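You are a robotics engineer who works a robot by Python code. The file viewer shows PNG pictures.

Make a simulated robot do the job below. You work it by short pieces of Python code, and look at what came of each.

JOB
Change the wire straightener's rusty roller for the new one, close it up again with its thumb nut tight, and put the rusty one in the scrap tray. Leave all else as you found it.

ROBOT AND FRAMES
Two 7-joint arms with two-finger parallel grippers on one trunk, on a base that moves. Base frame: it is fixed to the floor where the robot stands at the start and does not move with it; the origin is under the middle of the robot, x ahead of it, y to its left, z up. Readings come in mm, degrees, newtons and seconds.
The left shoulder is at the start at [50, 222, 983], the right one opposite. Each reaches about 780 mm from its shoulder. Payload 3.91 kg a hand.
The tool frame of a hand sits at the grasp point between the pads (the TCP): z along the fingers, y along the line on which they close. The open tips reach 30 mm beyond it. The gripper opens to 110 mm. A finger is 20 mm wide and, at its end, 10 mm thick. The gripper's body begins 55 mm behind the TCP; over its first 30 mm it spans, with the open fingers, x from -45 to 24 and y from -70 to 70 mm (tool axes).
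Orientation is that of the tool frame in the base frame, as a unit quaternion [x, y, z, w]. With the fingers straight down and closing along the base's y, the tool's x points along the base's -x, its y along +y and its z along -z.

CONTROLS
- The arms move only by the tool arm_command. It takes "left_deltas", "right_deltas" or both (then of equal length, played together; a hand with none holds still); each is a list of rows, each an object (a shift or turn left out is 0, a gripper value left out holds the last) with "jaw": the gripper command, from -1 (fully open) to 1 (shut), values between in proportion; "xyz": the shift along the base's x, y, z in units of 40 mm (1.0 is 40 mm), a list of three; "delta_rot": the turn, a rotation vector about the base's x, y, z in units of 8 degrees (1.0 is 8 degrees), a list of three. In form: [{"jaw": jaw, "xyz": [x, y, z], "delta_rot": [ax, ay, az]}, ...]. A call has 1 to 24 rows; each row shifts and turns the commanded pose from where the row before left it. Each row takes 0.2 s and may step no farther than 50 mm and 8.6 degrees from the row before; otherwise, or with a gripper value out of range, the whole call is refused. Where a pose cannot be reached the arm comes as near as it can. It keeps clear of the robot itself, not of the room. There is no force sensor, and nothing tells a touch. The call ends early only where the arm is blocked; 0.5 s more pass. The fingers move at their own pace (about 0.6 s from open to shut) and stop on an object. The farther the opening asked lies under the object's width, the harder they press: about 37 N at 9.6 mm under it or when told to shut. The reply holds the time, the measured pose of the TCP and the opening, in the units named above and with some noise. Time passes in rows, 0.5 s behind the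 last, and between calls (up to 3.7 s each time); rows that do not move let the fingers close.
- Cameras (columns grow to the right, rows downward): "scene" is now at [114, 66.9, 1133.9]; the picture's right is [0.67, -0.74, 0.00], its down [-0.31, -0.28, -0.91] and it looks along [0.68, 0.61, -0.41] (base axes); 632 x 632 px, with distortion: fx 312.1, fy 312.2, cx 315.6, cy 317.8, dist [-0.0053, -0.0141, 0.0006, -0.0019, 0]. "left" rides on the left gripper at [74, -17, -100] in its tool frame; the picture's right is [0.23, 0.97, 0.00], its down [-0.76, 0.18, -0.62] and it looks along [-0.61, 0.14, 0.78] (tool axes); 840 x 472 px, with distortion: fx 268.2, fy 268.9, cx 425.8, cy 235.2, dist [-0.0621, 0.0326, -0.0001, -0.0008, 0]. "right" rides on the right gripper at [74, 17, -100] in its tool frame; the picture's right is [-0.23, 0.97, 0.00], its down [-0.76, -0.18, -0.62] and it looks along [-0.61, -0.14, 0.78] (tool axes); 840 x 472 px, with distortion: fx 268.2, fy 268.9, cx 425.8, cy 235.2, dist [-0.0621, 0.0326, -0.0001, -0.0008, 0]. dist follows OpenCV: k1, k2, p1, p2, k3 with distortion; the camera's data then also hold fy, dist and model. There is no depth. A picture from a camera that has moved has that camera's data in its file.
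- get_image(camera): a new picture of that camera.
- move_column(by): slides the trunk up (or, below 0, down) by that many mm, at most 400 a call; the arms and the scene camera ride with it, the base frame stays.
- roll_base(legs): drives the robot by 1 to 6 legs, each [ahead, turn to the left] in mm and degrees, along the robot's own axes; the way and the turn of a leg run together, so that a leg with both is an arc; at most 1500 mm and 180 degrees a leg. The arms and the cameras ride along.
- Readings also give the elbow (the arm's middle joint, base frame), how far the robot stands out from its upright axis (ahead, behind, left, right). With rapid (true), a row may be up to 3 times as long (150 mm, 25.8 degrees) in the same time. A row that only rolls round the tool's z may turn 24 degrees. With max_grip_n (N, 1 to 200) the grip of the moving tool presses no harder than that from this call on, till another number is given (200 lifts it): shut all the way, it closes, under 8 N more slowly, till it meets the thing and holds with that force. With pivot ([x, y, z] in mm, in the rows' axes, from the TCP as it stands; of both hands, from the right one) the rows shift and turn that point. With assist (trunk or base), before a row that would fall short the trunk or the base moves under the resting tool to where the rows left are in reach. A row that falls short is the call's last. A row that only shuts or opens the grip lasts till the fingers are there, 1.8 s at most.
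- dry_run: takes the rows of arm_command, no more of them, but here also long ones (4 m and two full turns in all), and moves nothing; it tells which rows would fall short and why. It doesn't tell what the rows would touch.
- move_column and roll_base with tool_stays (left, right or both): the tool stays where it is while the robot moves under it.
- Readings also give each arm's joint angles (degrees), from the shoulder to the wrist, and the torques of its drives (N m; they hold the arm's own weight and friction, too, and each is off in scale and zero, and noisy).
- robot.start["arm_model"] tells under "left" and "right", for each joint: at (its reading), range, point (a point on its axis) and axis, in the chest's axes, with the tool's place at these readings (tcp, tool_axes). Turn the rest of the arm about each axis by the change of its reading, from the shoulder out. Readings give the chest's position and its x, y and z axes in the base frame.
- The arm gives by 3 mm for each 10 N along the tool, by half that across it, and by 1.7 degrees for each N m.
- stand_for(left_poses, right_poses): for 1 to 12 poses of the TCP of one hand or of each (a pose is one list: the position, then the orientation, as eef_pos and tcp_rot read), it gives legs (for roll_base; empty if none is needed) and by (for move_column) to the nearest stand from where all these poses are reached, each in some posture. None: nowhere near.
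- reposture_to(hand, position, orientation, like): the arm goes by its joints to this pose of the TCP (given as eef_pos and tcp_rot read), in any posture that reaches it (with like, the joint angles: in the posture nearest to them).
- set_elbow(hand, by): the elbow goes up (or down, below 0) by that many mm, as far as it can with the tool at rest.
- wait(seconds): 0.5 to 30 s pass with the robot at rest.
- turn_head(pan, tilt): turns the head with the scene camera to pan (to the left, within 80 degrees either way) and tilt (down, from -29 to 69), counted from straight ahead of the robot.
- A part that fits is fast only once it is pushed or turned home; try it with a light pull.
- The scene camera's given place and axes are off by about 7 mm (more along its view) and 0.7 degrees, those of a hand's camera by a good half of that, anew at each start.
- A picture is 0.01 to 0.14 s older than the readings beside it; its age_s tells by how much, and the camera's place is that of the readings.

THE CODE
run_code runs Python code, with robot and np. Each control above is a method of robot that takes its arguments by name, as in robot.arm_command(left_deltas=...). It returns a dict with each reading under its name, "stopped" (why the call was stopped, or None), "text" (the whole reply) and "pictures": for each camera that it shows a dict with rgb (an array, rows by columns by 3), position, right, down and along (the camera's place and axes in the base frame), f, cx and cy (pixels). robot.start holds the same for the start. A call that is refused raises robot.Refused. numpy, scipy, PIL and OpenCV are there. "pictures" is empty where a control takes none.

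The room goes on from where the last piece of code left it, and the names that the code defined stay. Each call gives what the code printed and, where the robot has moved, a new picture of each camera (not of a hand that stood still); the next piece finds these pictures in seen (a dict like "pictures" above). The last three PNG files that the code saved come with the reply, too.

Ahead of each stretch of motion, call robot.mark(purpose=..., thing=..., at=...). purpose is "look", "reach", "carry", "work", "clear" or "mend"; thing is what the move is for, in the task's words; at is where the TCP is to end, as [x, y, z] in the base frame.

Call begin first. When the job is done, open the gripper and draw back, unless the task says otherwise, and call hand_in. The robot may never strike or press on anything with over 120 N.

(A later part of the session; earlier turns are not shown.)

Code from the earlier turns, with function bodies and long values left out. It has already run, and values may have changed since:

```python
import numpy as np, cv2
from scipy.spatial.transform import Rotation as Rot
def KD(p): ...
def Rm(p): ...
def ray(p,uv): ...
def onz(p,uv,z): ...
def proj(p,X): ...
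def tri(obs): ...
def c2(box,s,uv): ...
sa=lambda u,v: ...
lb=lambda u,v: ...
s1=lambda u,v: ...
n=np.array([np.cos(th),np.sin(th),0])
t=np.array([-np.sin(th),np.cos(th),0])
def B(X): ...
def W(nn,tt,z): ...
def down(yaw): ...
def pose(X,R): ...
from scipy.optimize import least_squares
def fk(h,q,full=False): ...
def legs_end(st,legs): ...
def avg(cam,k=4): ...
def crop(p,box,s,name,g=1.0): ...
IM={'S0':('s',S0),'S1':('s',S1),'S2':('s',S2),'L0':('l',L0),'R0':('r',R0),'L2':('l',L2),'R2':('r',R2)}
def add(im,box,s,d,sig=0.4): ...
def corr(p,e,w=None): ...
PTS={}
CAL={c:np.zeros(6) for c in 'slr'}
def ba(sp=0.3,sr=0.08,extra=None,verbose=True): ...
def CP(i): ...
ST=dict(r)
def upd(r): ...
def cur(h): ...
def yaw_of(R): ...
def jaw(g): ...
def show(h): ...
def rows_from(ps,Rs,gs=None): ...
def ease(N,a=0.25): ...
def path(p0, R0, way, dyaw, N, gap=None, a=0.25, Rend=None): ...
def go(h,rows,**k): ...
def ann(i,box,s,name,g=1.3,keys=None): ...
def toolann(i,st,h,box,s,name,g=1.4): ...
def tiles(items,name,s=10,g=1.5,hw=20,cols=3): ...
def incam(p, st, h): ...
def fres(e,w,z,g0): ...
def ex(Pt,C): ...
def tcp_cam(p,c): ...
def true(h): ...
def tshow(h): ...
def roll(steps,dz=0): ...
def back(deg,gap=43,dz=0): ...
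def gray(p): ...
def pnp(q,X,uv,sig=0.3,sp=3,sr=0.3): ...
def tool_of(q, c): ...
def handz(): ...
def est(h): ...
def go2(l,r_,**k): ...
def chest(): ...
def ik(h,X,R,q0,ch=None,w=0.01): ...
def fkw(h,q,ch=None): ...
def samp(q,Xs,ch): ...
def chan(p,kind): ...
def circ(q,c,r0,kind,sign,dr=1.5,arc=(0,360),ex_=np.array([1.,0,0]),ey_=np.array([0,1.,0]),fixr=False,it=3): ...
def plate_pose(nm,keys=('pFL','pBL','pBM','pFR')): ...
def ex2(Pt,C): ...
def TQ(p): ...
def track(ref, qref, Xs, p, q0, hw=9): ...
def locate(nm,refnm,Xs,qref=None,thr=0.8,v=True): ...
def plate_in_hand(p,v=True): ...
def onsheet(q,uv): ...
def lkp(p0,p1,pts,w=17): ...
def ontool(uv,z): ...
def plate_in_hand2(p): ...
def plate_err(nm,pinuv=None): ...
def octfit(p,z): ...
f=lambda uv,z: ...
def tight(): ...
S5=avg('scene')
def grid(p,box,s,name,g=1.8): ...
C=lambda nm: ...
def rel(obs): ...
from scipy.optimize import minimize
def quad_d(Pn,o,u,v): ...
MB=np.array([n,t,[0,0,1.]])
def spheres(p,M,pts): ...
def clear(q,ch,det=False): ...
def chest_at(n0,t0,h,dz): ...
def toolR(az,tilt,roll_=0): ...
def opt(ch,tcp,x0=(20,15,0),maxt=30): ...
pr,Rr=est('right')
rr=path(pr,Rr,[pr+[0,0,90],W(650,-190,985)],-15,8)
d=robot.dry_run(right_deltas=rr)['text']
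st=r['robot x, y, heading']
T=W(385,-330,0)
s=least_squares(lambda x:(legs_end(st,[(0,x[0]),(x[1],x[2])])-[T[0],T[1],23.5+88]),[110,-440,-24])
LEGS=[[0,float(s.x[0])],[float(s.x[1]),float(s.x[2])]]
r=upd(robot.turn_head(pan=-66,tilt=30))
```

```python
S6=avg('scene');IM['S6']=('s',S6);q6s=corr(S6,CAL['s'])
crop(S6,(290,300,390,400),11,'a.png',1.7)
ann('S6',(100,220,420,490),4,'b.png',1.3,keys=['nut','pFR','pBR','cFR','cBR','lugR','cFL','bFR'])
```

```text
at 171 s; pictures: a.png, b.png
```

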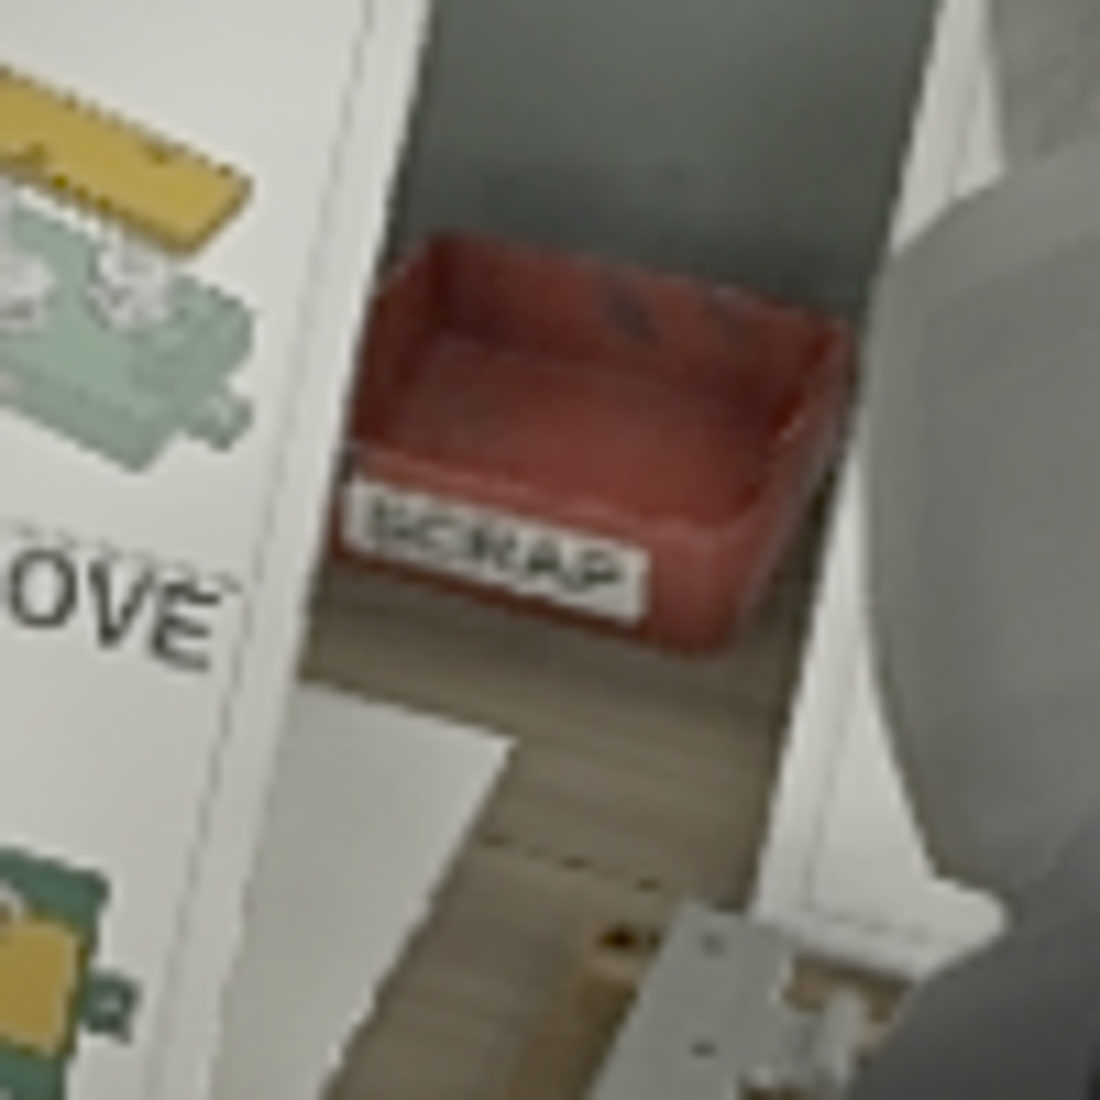

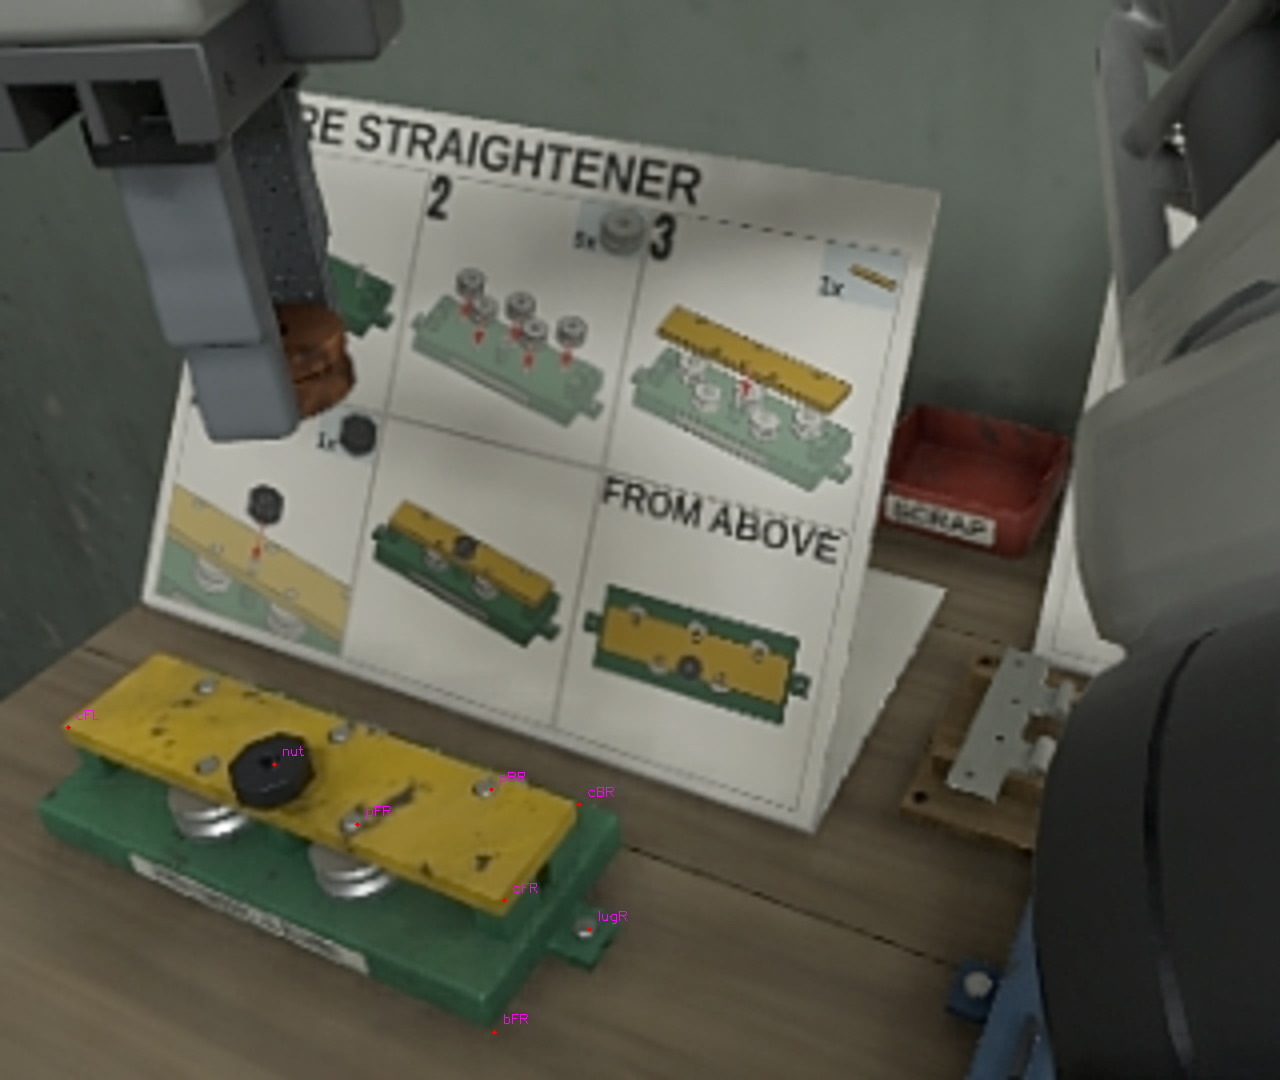

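```python
g=lambda u,v:c2((290,300),11,(u,v));g2=lambda u,v:c2((100,220),4,(u,v))
print('bottom front',B(onz(q6s,g(680,655),800)),B(onz(q6s,g(340,560),800)),'foot',B(onz(q6s,g(520,738),802)))
for z in(830,835,840):print(z,[B(onz(q6s,g(*uv),z)) for uv in((750,540),(860,322),(448,226),(345,450))])
X_,e=tri([(q6s,g(648,552)),(CP('S1'),s1(517,401))]);print('label top right',B(X_),e)
X_,e=tri([(q6s,g2(941,192)),(corr(S5,CAL['s']),(428,143))]);print('sheet1 TR',B(X_),e, B(onz(q6s,g2(814,833),800)))
print('sheet2 BL',B(onz(q6s,g(750,925),803)))
```

```text
bottom front [1088.45 -101.92  800.  ] [1093.02  -18.62  800.  ] foot [1044.55  -78.94  802.  ]
830 [array([1095.46, -113.83,  830.  ]), array([1194.01, -114.41,  830.  ]), array([1199.04,   -6.4 ,  830.  ]), array([1094.24,  -18.89,  830.  ])]
835 [array([1088.49, -115.36,  835.  ]), array([1185.91, -115.93,  835.  ]), array([1190.89,   -9.15,  835.  ]), array([1087.28,  -21.5 ,  835.  ])]
840 [array([1081.51, -116.88,  840.  ]), array([1177.81, -117.45,  840.  ]), array([1182.73,  -11.9 ,  840.  ]), array([1080.32,  -24.11,  840.  ])]
label top right [1082.06  -95.65  829.41] [1.4, 1.4]
sheet1 TR [ 994.43  -80.88 1066.23] [0.4, 0.4] [851.12 -77.92 800.  ]
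sheet2 BL [1004.84 -140.73  803.  ]
at 171 s; pictures: none, as the robot has not moved
```

```python
SH=[(np.array([850,-80,800.]),np.array([0,422,0.]),np.array([144,0,267.])),(np.array([1007,-142,800.]),np.array([0,-422,0.]),np.array([144,0,267.]))]
ch=chest();qn=np.array(ST['right_joint angles'])
def tcp_for(R,rc): return rc-R.apply([0,0,23.5])
for az,tilt,ro in((30,12,30),(30,16,30),(30,20,30),(15,16,45),(10,14,70),(0,12,90),(30,16,0),(20,16,70)):
    R_=toolR(az,tilt,ro);tc=tcp_for(R_,W(1132,-46,818));out=[]
    for dz in(0,50,100,150,200,300):
        q_,e=ik('right',tc+[0,0,dz],R_,np.array([100,75,-122,55,-80,60,0.]),ch);out.append((clear(q_,ch,True)[0].round().tolist(),round(e)))
    print((az,tilt,ro),B(tc),out)
R_=toolR(30,16,30);tc=tcp_for(R_,W(1132,-46,818))
for q3 in(-145,-130,-115,-100,-85,-70):
    q_,e=ik('right',tc,R_,np.array([100,75,q3,55,-80,60,0.]),ch,w=np.array([.001,.001,.3,.001,.001,.001,.001]));print(q_.round(),round(e),B(fkw('right',q_)[2][3]).round(),clear(q_,ch,True))
```

```text
(30, 12, 30) [1127.77  -48.44  840.99] [([17.0, 26.0, 22.0], 0), ([21.0, 27.0, 22.0], 0), ([41.0, 25.0, 22.0], 0), ([43.0, 27.0, 22.0], 0), ([56.0, 46.0, 22.0], 0), ([111.0, 85.0, 22.0], 0)]
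(30, 16, 30) [1126.39  -49.24  840.59] [([17.0, 26.0, 31.0], 0), ([20.0, 24.0, 31.0], 0), ([38.0, 20.0, 31.0], 0), ([36.0, 24.0, 31.0], 0), ([50.0, 43.0, 31.0], 0), ([111.0, 86.0, 31.0], 0)]
(30, 20, 30) [1125.04  -50.02  840.08] [([20.0, 22.0, 38.0], 0), ([13.0, 20.0, 38.0], 0), ([32.0, 16.0, 38.0], 0), ([28.0, 21.0, 38.0], 0), ([44.0, 41.0, 38.0], 0), ([110.0, 86.0, 38.0], 0)]
(15, 16, 45) [1125.74  -47.68  840.59] [([5.0, 32.0, 34.0], 0), ([8.0, 31.0, 34.0], 0), ([30.0, 28.0, 34.0], 0), ([32.0, 31.0, 34.0], 0), ([47.0, 50.0, 34.0], 0), ([110.0, 87.0, 34.0], 0)]
(10, 14, 70) [1126.4   -46.99  840.8 ] [([4.0, 34.0, 27.0], 0), ([8.0, 29.0, 27.0], 0), ([30.0, 33.0, 27.0], 0), ([30.0, 45.0, 27.0], 0), ([44.0, 65.0, 27.0], 0), ([107.0, 94.0, 27.0], 0)]
(0, 12, 90) [1127.11  -46.    840.99] [([-1.0, 41.0, 23.0], 0), ([8.0, 33.0, 23.0], 0), ([31.0, 35.0, 23.0], 0), ([33.0, 45.0, 23.0], 0), ([47.0, 65.0, 23.0], 0), ([107.0, 98.0, 23.0], 0)]
(30, 16, 0) [1126.39  -49.24  840.59] [([17.0, 20.0, 8.0], 0), ([20.0, 7.0, 8.0], 0), ([38.0, 5.0, 8.0], 0), ([52.0, 10.0, 8.0], 0), ([67.0, 30.0, 8.0], 0), ([121.0, 76.0, 8.0], 0)]
(20, 16, 70) [1125.91  -48.22  840.59] [([9.0, 31.0, 29.0], 0), ([12.0, 23.0, 29.0], 0), ([32.0, 26.0, 29.0], 0), ([27.0, 38.0, 29.0], 0), ([41.0, 58.0, 29.0], 0), ([107.0, 98.0, 29.0], 0)]
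[ 124.   93. -145.   60.  -89.   56.   -2.] 0 [ 907. -287. 1115.] (array([18.26, 25.7 , 30.87]), array([12, 15, 24]))
[ 107.   92. -130.   60.  -87.   55.   -2.] 0 [ 908. -284. 1121.] (array([17.48, 25.7 , 30.87]), array([12, 15, 24]))
[  90.   92. -115.   60.  -85.   54.   -2.] 0 [ 908. -283. 1124.] (array([17.02, 25.7 , 30.87]), array([12, 15, 24]))
[  74.   92. -100.   60.  -84.   54.   -2.] 0 [ 908. -282. 1127.] (array([16.67, 25.7 , 30.87]), array([12, 15, 24]))
[ 58.  92. -85.  60. -83.  53.  -2.] 0 [ 908. -281. 1129.] (array([16.34, 25.7 , 30.87]), array([12, 15, 24]))
[ 42.  92. -70.  60. -82.  53.  -2.] 0 [ 908. -280. 1131.] (array([16.  , 25.7 , 30.87]), array([12, 15, 24]))
at 171 s; pictures: none, as the robot has not moved
```

```python
RF=toolR(35,15,32);TF=tcp_for(RF,W(1132,-47,818));print(B(TF))
pr,Rr=est('right')
def path2(p0,R0,way,R1,N,a=0.25):
    rows=path(p0,R0,way,0,N,a=a,Rend=R0);s=ease(N,a);rv=np.degrees((R1*R0.inv()).as_rotvec())
    for x,du in zip(rows,np.diff(s)):x['delta_rot']=[float(v) for v in rv*du/8]
    return rows
def simul(p0,R0,rows,q0):
    p=p0.copy();R=R0;q_=np.array(q0,float)
    for x in rows:
        p=p+np.array(x.get('xyz',[0,0,0]))*40;R=Rot.from_rotvec(np.radians(np.array(x.get('delta_rot',[0,0,0]))*8))*R
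        q_,e=ik('right',p,R,q_);print(B(p).round(),q_.round(),round(e,1),clear(q_,chest(),True)[0].round())
rr=path2(pr,Rr,[W(850,-15,1165),TF*[1,1,0]+[0,0,1175]-25*n,TF*[1,1,0]+[0,0,1090]-8*n],RF,16)
simul(pr,Rr,rr,ST['right_joint angles'])
d=robot.dry_run(right_deltas=rr)['text'];print(d)
```

```text
[1127.02  -50.49  840.7 ]
[ 707.    2. 1136.] [ 141.   68. -111.  113.  -62.  108.   17.] 0.0 [170. 251. 271.]
[ 724.   -0. 1139.] [ 142.   71. -111.  112.  -64.  110.   16.] 0.0 [168. 244. 267.]
[ 750.   -3. 1143.] [ 144.   74. -111.  111.  -67.  113.   15.] 0.0 [165. 234. 261.]
[ 784.   -8. 1148.] [ 153.   77. -119.  108.  -70.  115.   12.] 0.0 [171. 227. 257.]
[ 818.  -12. 1151.] [ 168.   78. -136.  105.  -72.  115.    9.] 0.0 [149. 225. 255.]
[ 851.  -16. 1154.] [ 170.   79. -138.  100.  -76.  115.    6.] 12.1 [121. 222. 253.]
[ 885.  -21. 1156.] [ 170.   80. -139.   95.  -81.  115.    2.] 21.9 [ 92. 219. 252.]
[ 919.  -25. 1156.] [ 170.   81. -139.   89.  -86.  115.   -2.] 27.2 [ 67. 216. 220.]
[ 953.  -30. 1156.] [ 170.   82. -138.   82.  -91.  115.   -6.] 27.7 [ 54. 212. 183.]
[ 987.  -34. 1153.] [ 170.   83. -137.   77.  -96.  115.   -9.] 23.3 [ 51. 180. 149.]
[1020.  -39. 1149.] [ 170.   85. -135.   72. -102.  115.  -13.] 14.4 [ 44. 148. 119.]
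[1054.  -43. 1142.] [ 170.   87. -132.   69. -108.  115.  -15.] 1.7 [ 49. 117.  93.]
[1085.  -47. 1129.] [ 169.   87. -133.   63. -110.  111.  -17.] 0.0 [65. 93. 65.]
[1106.  -49. 1114.] [ 168.   87. -134.   59. -111.  107.  -18.] 0.0 [80. 78. 46.]
[1116.  -50. 1099.] [ 167.   88. -135.   58. -112.  104.  -17.] 0.0 [82. 71. 37.]
[1119.  -50. 1090.] [ 167.   89. -135.   59. -113.  103.  -16.] 0.0 [76. 69. 35.]
right hand would fall short: row 6, 7, 8, 9, 10, 11, 12, 13, 14 (row 6: joint 1, 6 at its end (1 is at the shoulder); short by 29.0 mm and 3.0 degrees; another posture of the arm reaches the last pose; with assist the robot looks for a place from which the rows are in reach)
at 171 s; pictures: scene
```

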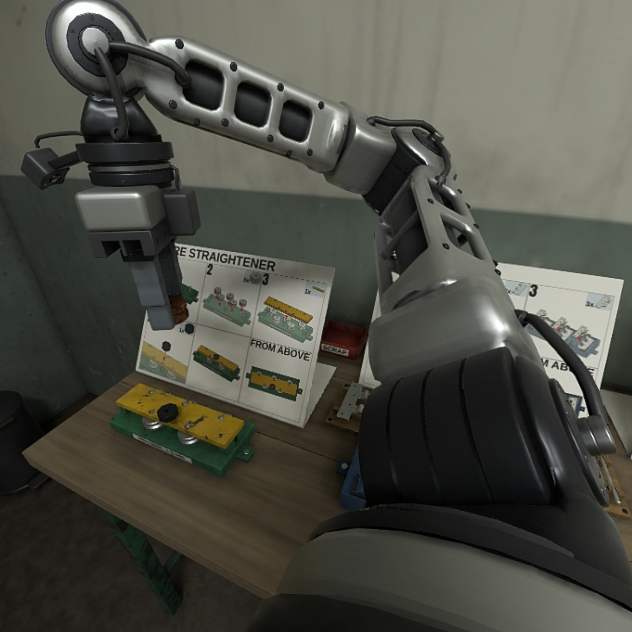

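```python
RM=toolR(35,27,32)
def path3(p0,R0,way,R1,N,k):
    rows=path(p0,R0,way,0,N,Rend=R0);s=np.r_[ease(k,0.2),np.ones(N-k)];rv=np.degrees((R1*R0.inv()).as_rotvec())
    for x,du in zip(rows,np.diff(s)):x['delta_rot']=[float(v) for v in rv*du/8]
    return rows
END=W(1112,-55,1085)
rr=path3(pr,Rr,[W(830,-70,1130),W(1060,-80,1165),END],RM,16,11)
print(max(np.linalg.norm(x['delta_rot'])*8 for x in rr))
simul(pr,Rr,rr,ST['right_joint angles'])
d=robot.dry_run(right_deltas=rr)['text'];print(d)
```

```text
6.111629794967823
[ 706.   -1. 1134.] [ 142.   69. -111.  115.  -63.  108.   19.] 0.0 [170. 249. 270.]
[ 722.   -9. 1133.] [ 144.   73. -111.  117.  -65.  110.   22.] 0.0 [167. 238. 263.]
[ 745.  -19. 1134.] [ 146.   77. -110.  118.  -69.  113.   24.] 0.0 [164. 223. 256.]
[ 777.  -30. 1135.] [ 160.   82. -123.  119.  -73.  115.   24.] 0.0 [171. 211. 250.]
[ 809.  -40. 1136.] [ 170.   85. -133.  118.  -79.  115.   23.] 16.7 [153. 203. 248.]
[ 842.  -48. 1137.] [ 170.   88. -132.  115.  -86.  115.   22.] 35.5 [126. 194. 246.]
[ 874.  -54. 1138.] [ 78.  99. -39. 116. -87. 115.  18.] 0.0 [ 91. 197. 249.]
[ 907.  -59. 1138.] [ 78. 104. -42. 113. -91. 111.  17.] 0.0 [ 66. 202. 249.]
[ 941.  -63. 1138.] [ 78. 107. -44. 110. -94. 107.  16.] 0.0 [ 48. 186. 221.]
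[ 974.  -66. 1136.] [ 78. 108. -46. 106. -98. 103.  15.] 0.0 [ 43. 157. 192.]
[1007.  -67. 1133.] [  77.  109.  -48.  101. -100.   99.   11.] 0.0 [ 27. 128. 160.]
[1040.  -67. 1127.] [  76.  108.  -50.   94. -101.   96.    5.] 0.0 [ 32. 102. 127.]
[1072.  -65. 1116.] [  75.  106.  -51.   87. -103.   93.    0.] 0.0 [52. 80. 96.]
[1094.  -61. 1104.] [  75.  105.  -53.   82. -103.   90.   -3.] 0.0 [62. 69. 74.]
[1107.  -57. 1092.] [  74.  104.  -54.   79. -103.   87.   -5.] 0.0 [57. 66. 61.]
[1112.  -55. 1085.] [  74.  103.  -55.   77. -103.   85.   -5.] 0.0 [54. 66. 56.]
right hand would fall short: row 5, 6, 7, 8, 9, 10, 11, 12, 13 (row 5: joint 1, 6 at its end (1 is at the shoulder); short by 23.0 mm and 4.0 degrees; another posture of the arm reaches the last pose; with assist the robot looks for a place from which the rows are in reach)
at 171 s; pictures: scene
```

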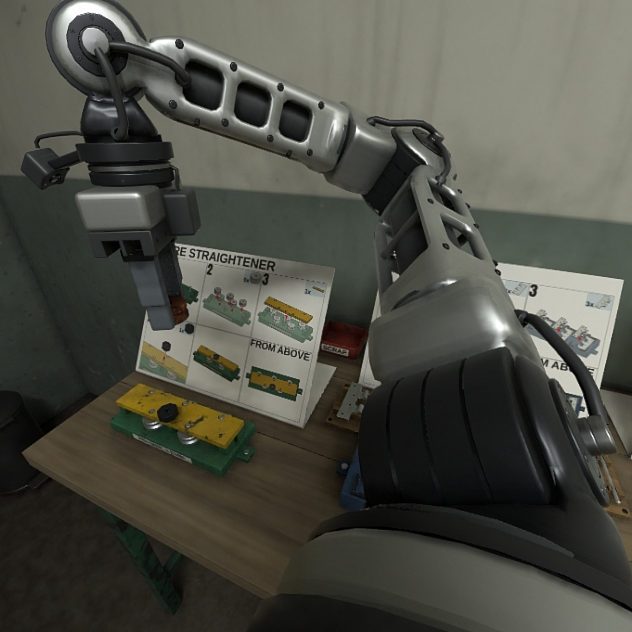

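```python
END=W(1115,-48,1085)
for way,RM in(([W(830,70,1140),W(1070,50,1170),END],toolR(45,24,22)),([W(850,120,1140),W(1080,70,1170),END],toolR(45,24,22))):
    rr=path3(pr,Rr,way,RM,16,13)
    r2=path2(END,RM,[TF*[1,1,0]+[0,0,960],TF],RF,8)
    simul(pr,Rr,rr+r2,ST['right_joint angles'])
    print(robot.dry_run(right_deltas=rr+r2)['text'])
```

```text
[ 706.    7. 1134.] [ 141.   68. -111.  113.  -63.  107.   17.] 0.0 [170. 253. 272.]
[ 723.   14. 1135.] [ 141.   69. -112.  111.  -66.  108.   17.] 0.0 [168. 248. 269.]
[ 749.   23. 1137.] [ 142.   71. -112.  108.  -70.  109.   17.] 0.0 [165. 241. 265.]
[ 783.   32. 1139.] [ 142.   74. -113.  105.  -75.  110.   14.] 0.0 [163. 233. 261.]
[ 818.   38. 1141.] [ 143.   76. -113.  101.  -80.  110.   12.] 0.0 [143. 226. 258.]
[ 853.   41. 1143.] [ 144.   78. -114.   97.  -84.  110.   10.] 0.0 [113. 220. 255.]
[ 888.   42. 1144.] [ 144.   80. -114.   93.  -89.  110.    8.] 0.0 [ 83. 215. 253.]
[ 924.   41. 1144.] [ 145.   82. -114.   89.  -93.  109.    6.] 0.0 [ 59. 210. 223.]
[ 959.   37. 1143.] [ 145.   83. -114.   85.  -98.  107.    4.] 0.0 [ 46. 205. 190.]
[ 993.   30. 1140.] [ 146.   85. -114.   81. -102.  105.    2.] 0.0 [ 39. 201. 159.]
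[1027.   20. 1135.] [ 147.   87. -114.   78. -106.  103.    1.] 0.0 [ 32. 178. 129.]
[1058.    6. 1127.] [ 147.   89. -113.   75. -109.  101.   -2.] 0.0 [ 44. 149. 101.]
[1086.  -12. 1114.] [ 148.   92. -112.   72. -112.  100.   -6.] 0.0 [ 63. 120.  74.]
[1103.  -29. 1101.] [ 148.   94. -111.   70. -114.   99.   -9.] 0.0 [71. 97. 57.]
[1111.  -41. 1091.] [ 148.   97. -111.   70. -116.   99.  -12.] 0.0 [66. 81. 49.]
[1115.  -48. 1085.] [ 148.   98. -110.   71. -116.   99.  -13.] 0.0 [63. 72. 45.]
[1116.  -48. 1070.] [ 148.   99. -111.   71. -116.   97.  -13.] 0.0 [53. 61. 43.]
[1119.  -49. 1037.] [ 146.  101. -115.   71. -115.   94.  -12.] 0.0 [36. 37. 40.]
[1122.  -49. 1000.] [ 145.  103. -119.   71. -114.   89.  -12.] 0.0 [28. 22. 36.]
[1124.  -50.  963.] [ 144.  104. -124.   69. -112.   84.  -12.] 0.0 [30. 17. 33.]
[1126.  -50.  926.] [ 144.  104. -131.   67. -110.   79.  -11.] 0.0 [32. 19. 31.]
[1127.  -50.  889.] [ 144.  103. -140.   64. -106.   73.  -11.] 0.0 [24. 17. 29.]
[1127.  -50.  856.] [ 135.   97. -147.   61.  -94.   63.  -11.] 0.0 [23. 22. 27.]
[1127.  -50.  841.] [ 126.   93. -147.   59.  -86.   57.  -11.] 0.0 [22. 22. 27.]
every row is in reach
[ 706.    9. 1134.] [ 141.   68. -111.  112.  -63.  107.   17.] 0.0 [171. 254. 273.]
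[ 722.   20. 1135.] [ 141.   68. -112.  110.  -66.  107.   17.] 0.0 [169. 251. 271.]
[ 747.   34. 1136.] [ 141.   70. -113.  107.  -70.  107.   16.] 0.0 [166. 247. 269.]
[ 781.   49. 1138.] [ 141.   71. -113.  102.  -75.  107.   13.] 0.0 [164. 242. 266.]
[ 817.   60. 1140.] [ 141.   72. -114.   97.  -79.  107.   11.] 0.0 [144. 237. 264.]
[ 853.   67. 1142.] [ 141.   74. -115.   92.  -84.  106.    9.] 0.0 [112. 232. 261.]
[ 890.   69. 1144.] [ 142.   75. -115.   87.  -88.  106.    7.] 0.0 [ 81. 228. 253.]
[ 928.   68. 1144.] [ 142.   77. -116.   83.  -92.  104.    4.] 0.0 [ 57. 223. 219.]
[ 964.   63. 1143.] [ 143.   78. -116.   79.  -96.  103.    3.] 0.0 [ 46. 218. 185.]
[1000.   53. 1140.] [ 144.   80. -116.   75.  -99.  101.    1.] 0.0 [ 37. 213. 152.]
[1034.   39. 1135.] [ 145.   83. -116.   72. -103.  100.   -0.] 0.0 [ 35. 190. 122.]
[1065.   20. 1126.] [ 146.   86. -115.   70. -107.   98.   -2.] 0.0 [ 50. 159.  94.]
[1090.   -4. 1114.] [ 147.   90. -114.   69. -111.   98.   -6.] 0.0 [ 68. 126.  70.]
[1105.  -25. 1101.] [ 148.   94. -112.   69. -114.   98.  -10.] 0.0 [ 71. 100.  55.]
[1112.  -40. 1091.] [ 149.   96. -111.   70. -116.   99.  -12.] 0.0 [66. 82. 48.]
[1115.  -48. 1085.] [ 149.   98. -110.   71. -117.   99.  -13.] 0.0 [63. 72. 45.]
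[1116.  -48. 1070.] [ 148.   99. -112.   71. -116.   98.  -13.] 0.0 [53. 61. 43.]
[1119.  -49. 1037.] [ 147.  101. -115.   71. -115.   94.  -12.] 0.0 [36. 37. 40.]
[1122.  -49. 1000.] [ 145.  103. -119.   71. -114.   90.  -12.] 0.0 [28. 22. 36.]
[1124.  -50.  963.] [ 144.  104. -125.   69. -112.   85.  -12.] 0.0 [30. 17. 33.]
[1126.  -50.  926.] [ 144.  104. -131.   67. -110.   79.  -11.] 0.0 [32. 19. 31.]
[1127.  -50.  889.] [ 145.  103. -140.   64. -106.   73.  -11.] 0.0 [24. 17. 29.]
[1127.  -50.  856.] [ 135.   97. -147.   61.  -94.   63.  -11.] 0.0 [23. 22. 27.]
[1127.  -50.  841.] [ 126.   93. -147.   59.  -86.   57.  -11.] 0.0 [22. 22. 27.]
every row is in reach
at 171 s; pictures: scene
```

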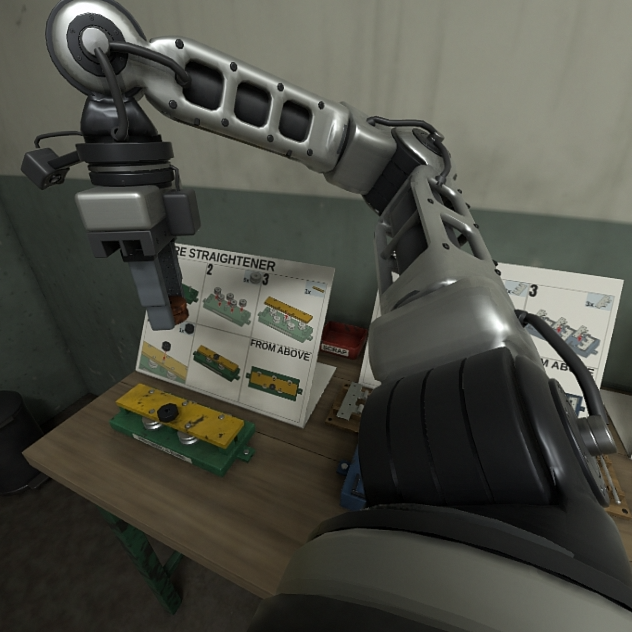

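```python
RM=toolR(42,21,25)
rr=path3(pr,Rr,[W(835,85,1145),W(1080,55,1180),END],RM,17,14)
d=robot.dry_run(right_deltas=rr)['text'];print(d)
assert 'every row' in d
r=go('right',rr);tshow('right');print(clear(np.array(ST['right_joint angles']),chest(),True),B(chest()[0]))
R47=avg('right');IM['R47']=('r',R47)
PTS['tFRr']=W(1086,-116,836);PTS['tBRr']=W(1187,-116,836);PTS['tBLr']=W(1187,-4,836);PTS['tFLr']=W(1086,-4,836);PTS['aim']=W(1132,-47,803)
ann('R47',(250,0,650,300),3,'a.png',1.6,keys=['tFRr','tBRr','tBLr','tFLr','aim'])
```

```text
every row is in reach
right B [1113.18  -50.03 1085.1 ] yaw 91.96 tilt [ 8.62 18.59] gap 36.2 q [142.4, 95.3, -106.0, 67.9, -114.9, 100.9, -12.7] tq [2.96, -11.42, 5.69, 1.25, -0.03, -0.4, 0.12] elb [ 908.41 -292.49 1120.  ] None
  true [1114.91  -50.33 1084.97] yaw 91.94 [15.27 13.65]
(array([64.63, 71.17, 45.51]), array([18, 28, 22])) [ 386.05 -326.19 1129.5 ]
at 175 s; pictures: scene, right, a.png
```

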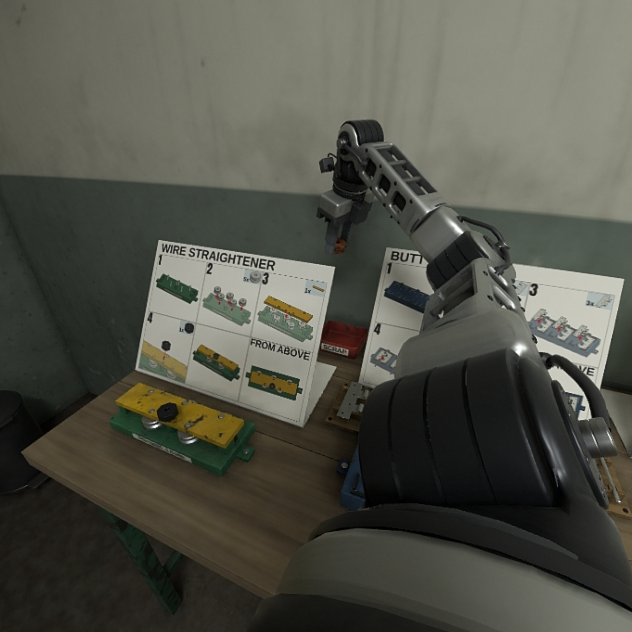

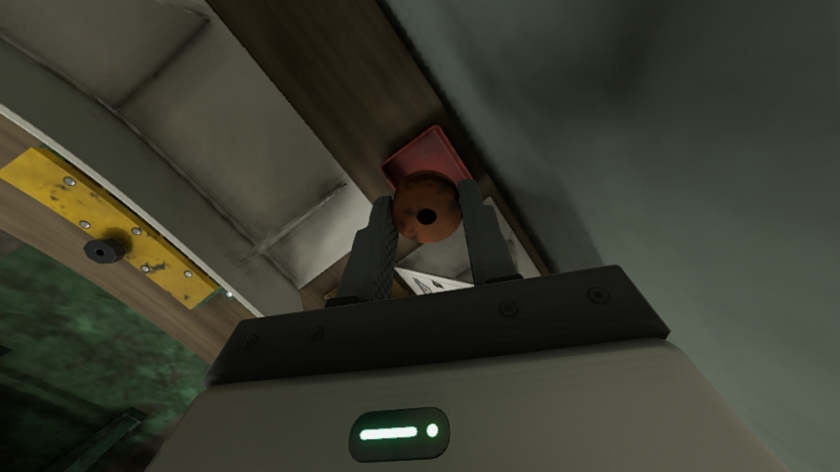

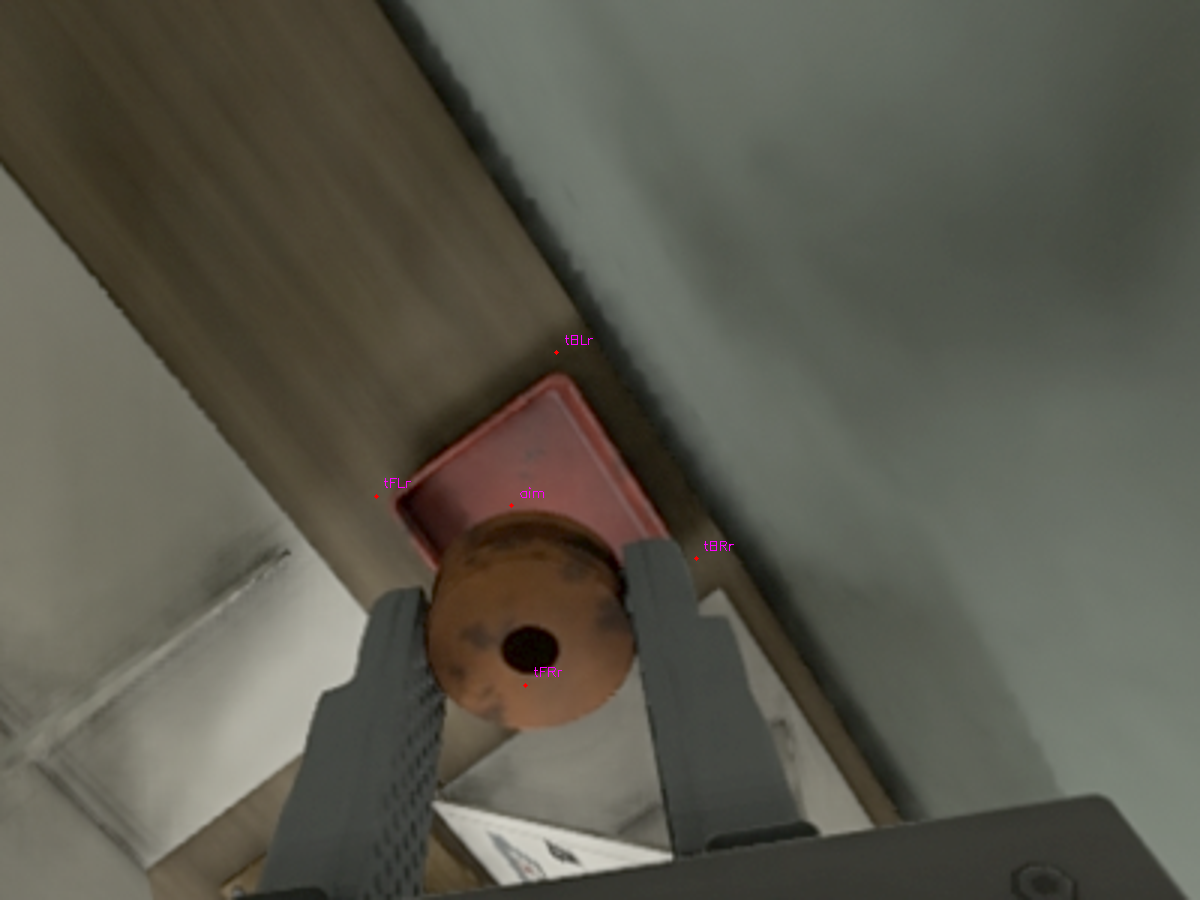

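```python
q=corr(R47,CAL['r']);h3=lambda u,v:c2((250,0),3,(u,v))
for z in(830,836):print([B(onz(q,h3(*uv),z)) for uv in((563,369),(389,503),(667,537),(432,568))])
X_,e=tri([(q,h3(561,376)),(q6s,g(448,230))]);print('BL',B(X_),e)
print('bench back',B(onz(q,h3(600,345),800)),'wall',B(onz(q,h3(660,395),780)),'rib',B(onz(q,h3(288,552),802)),B(onz(q,h3(35,760),802)),'foot2',B(onz(q,h3(720,590),802)))
def fing(tc,R,gap):
    Pn=[]
    for sy in(-1,1):
        for x in(-10,10):
            for z,th in((30,0),(30,10),(12,10),(12,16),(-5,17),(-15,18)):Pn.append(tc+R.apply([x,sy*(gap/2+th),z]))
    Pn=np.array(Pn)@MB.T;m=Pn[:,2]<840;return Pn[m].min(0),Pn[m].max(0)
for az,ti,ro in((35,15,32),(35,15,20),(35,13,25)):
    R_=toolR(az,ti,ro);tc=tcp_for(R_,W(1137,-54,819));print(B(tc),fing(tc,R_,44))
    for dz in(0,40,80,120,170):
        q_,e=ik('right',tc+[0,0,dz],R_,np.array(ST['right_joint angles']));print('  ',clear(q_,chest(),True)[0].round(),end='')
    print()
```

```text
[array([1186.22,  -11.39,  830.  ]), array([1088.02,  -10.04,  830.  ]), array([1182.3 , -100.99,  830.  ]), array([1084.97,  -45.12,  830.  ])]
[array([1185.35,  -11.41,  836.  ]), array([1088.7 ,  -10.08,  836.  ]), array([1181.49,  -99.59,  836.  ]), array([1085.7 ,  -44.61,  836.  ])]
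BL [1182.29  -12.68  839.28] [0.6, 0.6]
bench back [1211.23  -13.15  800.  ] wall [1226.37  -50.85  780.  ] rib [1030.08    2.14  802.  ] [851.42   2.38 802.  ] foot2 [1193.34 -147.21  802.  ]
[1132.02  -57.49  841.7 ] (array([1091.96,  -79.99,  806.14]), array([1172.65,  -31.16,  838.99]))
   [30. 14. 22.]   [29. 13. 22.]   [37. 14. 22.]   [42. 16. 22.]   [46. 24. 22.]
[1132.02  -57.49  841.7 ] (array([1098.32,  -85.76,  807.46]), array([1170.8 ,  -25.65,  835.9 ]))
   [30. 14. 17.]   [29. 16. 17.]   [37. 11. 17.]   [45.  8. 17.]   [51. 16. 17.]
[1132.67  -57.03  841.9 ] (array([1097.5 ,  -83.25,  807.59]), array([1172.26,  -27.72,  835.86]))
   [28. 15. 18.]   [29. 17. 18.]   [38. 18. 18.]   [47. 13. 18.]   [51. 21. 18.]
at 175 s; pictures: none, as the robot has not moved
```

```python
RF=toolR(32,14,31);TF=tcp_for(RF,W(1137,-48,819));print(B(TF),fing(TF,RF,44))
pr,Rr=est('right')
rr=path2(pr,Rr,[TF+[0,0,170]+3*t,TF+[0,0,48]],RF,11)
simul(pr,Rr,rr,ST['right_joint angles'])
d=robot.dry_run(right_deltas=rr)['text'];print(d)
assert 'every row' in d
r=go('right',rr);tshow('right');print(clear(np.array(ST['right_joint angles']),chest(),True),B(chest()[0]))
R48=avg('right');IM['R48']=('r',R48)
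PTS['tFRr']=W(1086,-116,838);PTS['tBRr']=W(1184,-116,838);PTS['tBLr']=W(1184,-11,838);PTS['tFLr']=W(1086,-11,838);PTS['aim']=W(1137,-48,803)
ann('R48',(250,20,650,320),3,'a.png',1.8,keys=['tFRr','tBRr','tBLr','tFLr','aim'])
crop(avg('scene'),(290,220,440,400),6,'b.png',1.5)
```

```text
[1132.18  -51.01  841.8 ] (array([1092.59,  -75.81,  806.63]), array([1172.33,  -23.14,  839.72]))
[1116.  -50. 1078.] [ 142.   96. -107.   67. -115.  100.  -13.] 0.0 [61. 68. 42.]
[1119.  -50. 1063.] [ 141.   96. -108.   67. -114.   98.  -13.] 0.0 [53. 57. 39.]
[1123.  -49. 1042.] [ 140.   97. -111.   67. -113.   95.  -12.] 0.0 [44. 42. 35.]
[1126.  -49. 1020.] [ 138.   98. -113.   66. -111.   92.  -12.] 0.0 [39. 30. 32.]
[1128.  -49.  999.] [ 137.   98. -116.   65. -110.   89.  -11.] 0.0 [37. 24. 29.]
[1130.  -49.  977.] [ 136.   99. -119.   65. -108.   86.  -10.] 0.0 [36. 21. 27.]
[1131.  -50.  955.] [ 135.   99. -123.   64. -106.   82.  -10.] 0.0 [41. 20. 25.]
[1132.  -50.  934.] [ 134.   98. -127.   62. -103.   79.   -9.] 0.0 [37. 22. 24.]
[1132.  -50.  912.] [ 132.   97. -131.   61. -100.   75.   -9.] 0.0 [30. 21. 23.]
[1132.  -51.  897.] [ 131.   96. -134.   60.  -97.   72.   -8.] 0.0 [26. 21. 23.]
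[1132.  -51.  890.] [ 131.   96. -136.   59.  -96.   70.   -8.] 0.0 [24. 22. 23.]
every row is in reach
right B [1131.54  -45.91  889.  ] yaw 87.59 tilt [ 7.73 11.69] gap 36.2 q [124.8, 94.6, -133.4, 59.1, -93.1, 67.9, -8.1] tq [3.13, -7.67, 5.95, -1.18, -0.08, -0.21, 0.12] elb [ 904.55 -292.34 1115.8 ] None
  true [1131.65  -47.73  889.7 ] yaw 87.47 [11.82  7.73]
(array([22.47, 25.41, 23.09]), array([12, 23, 22])) [ 386.95 -325.38 1134.4 ]
at 178 s; pictures: scene, right, a.png, b.png
```

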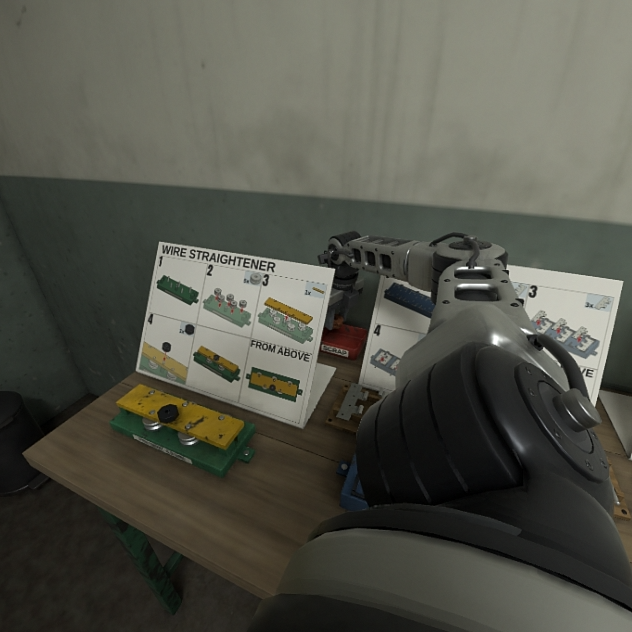

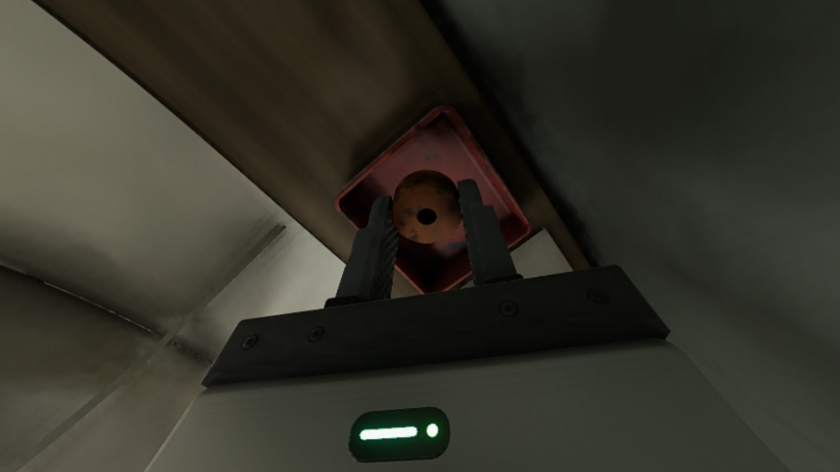

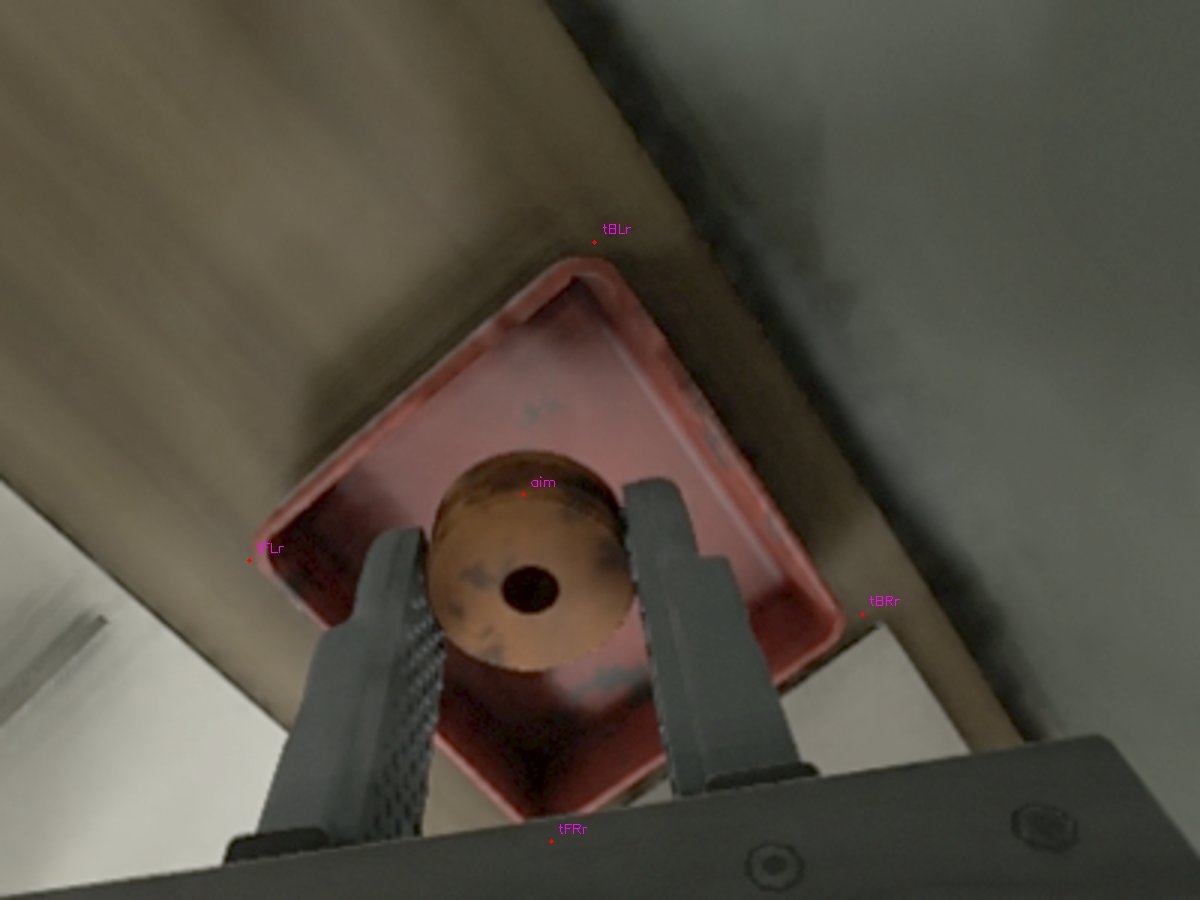

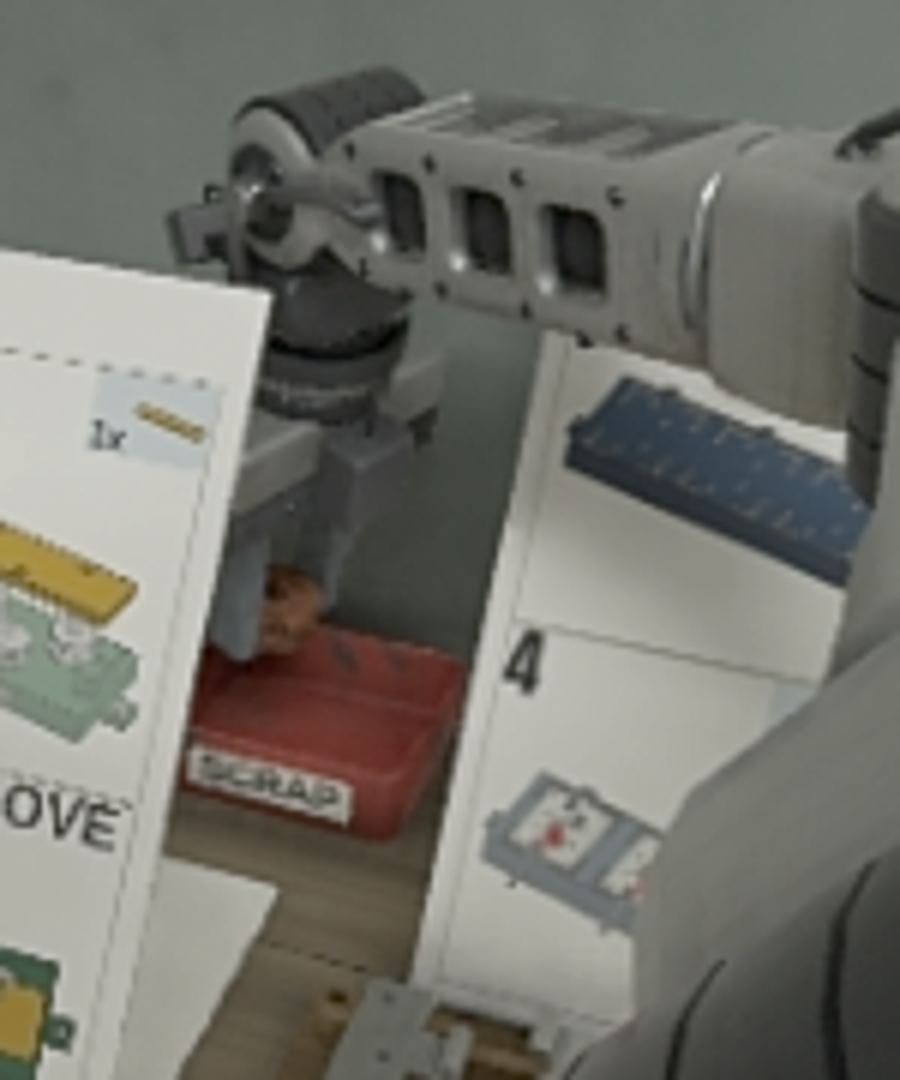

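```python
a,R=true('right');pr,Rr=est('right')
tg=W(1131,-53,840.5)
robot.mark(purpose='carry',thing='rusty roller',at=[float(v) for v in tg])
rr=path2(a,R,[tg+[0,0,35],tg],R,7)
simul(a,R,rr,ST['right_joint angles'])
d=robot.dry_run(right_deltas=rr)['text'];print(d)
assert 'every row' in d
r=go('right',rr);a,R=tshow('right');print(clear(np.array(ST['right_joint angles']),chest(),True),fing(a,R,44))
R49=avg('right');IM['R49']=('r',R49)
ann('R49',(250,20,650,320),3,'a.png',2.0,keys=['tFRr','tBRr','tBLr','tFLr','aim'])
crop(avg('scene'),(290,220,440,400),6,'b.png',1.5)
```

```text
[1132.  -49.  886.] [ 125.   95. -134.   59.  -93.   67.   -8.] 0.0 [23. 23. 23.]
[1131.  -51.  878.] [ 124.   95. -135.   59.  -92.   66.   -8.] 0.0 [23. 22. 24.]
[1131.  -52.  870.] [ 123.   95. -137.   59.  -91.   64.   -8.] 0.0 [23. 22. 24.]
[1131.  -52.  861.] [ 122.   94. -139.   59.  -89.   62.   -8.] 0.0 [23. 22. 24.]
[1131.  -53.  853.] [ 121.   93. -141.   58.  -86.   59.   -8.] 0.0 [23. 22. 24.]
[1131.  -53.  844.] [ 120.   92. -143.   57.  -84.   57.   -9.] 0.0 [23. 21. 24.]
[1131.  -53.  840.] [ 119.   92. -144.   57.  -82.   56.   -9.] 0.0 [24. 19. 24.]
every row is in reach
right B [1130.45  -53.18  840.7 ] yaw 87.59 tilt [ 7.8  11.61] gap 36.2 q [117.4, 91.1, -142.2, 56.7, -81.6, 55.7, -9.2] tq [3.91, -6.39, 5.62, -2.29, -0.05, -0.2, 0.06] elb [ 907.53 -275.2  1120.  ] None
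  true [1131.9   -52.23  840.15] yaw 87.58 [11.7   7.74]
(array([21.95, 20.91, 23.91]), array([12, 13, 22])) (array([1092.25,  -76.78,  805.05]), array([1172.09,  -24.43,  838.13]))
at 180 s; pictures: scene, right, a.png, b.png
```

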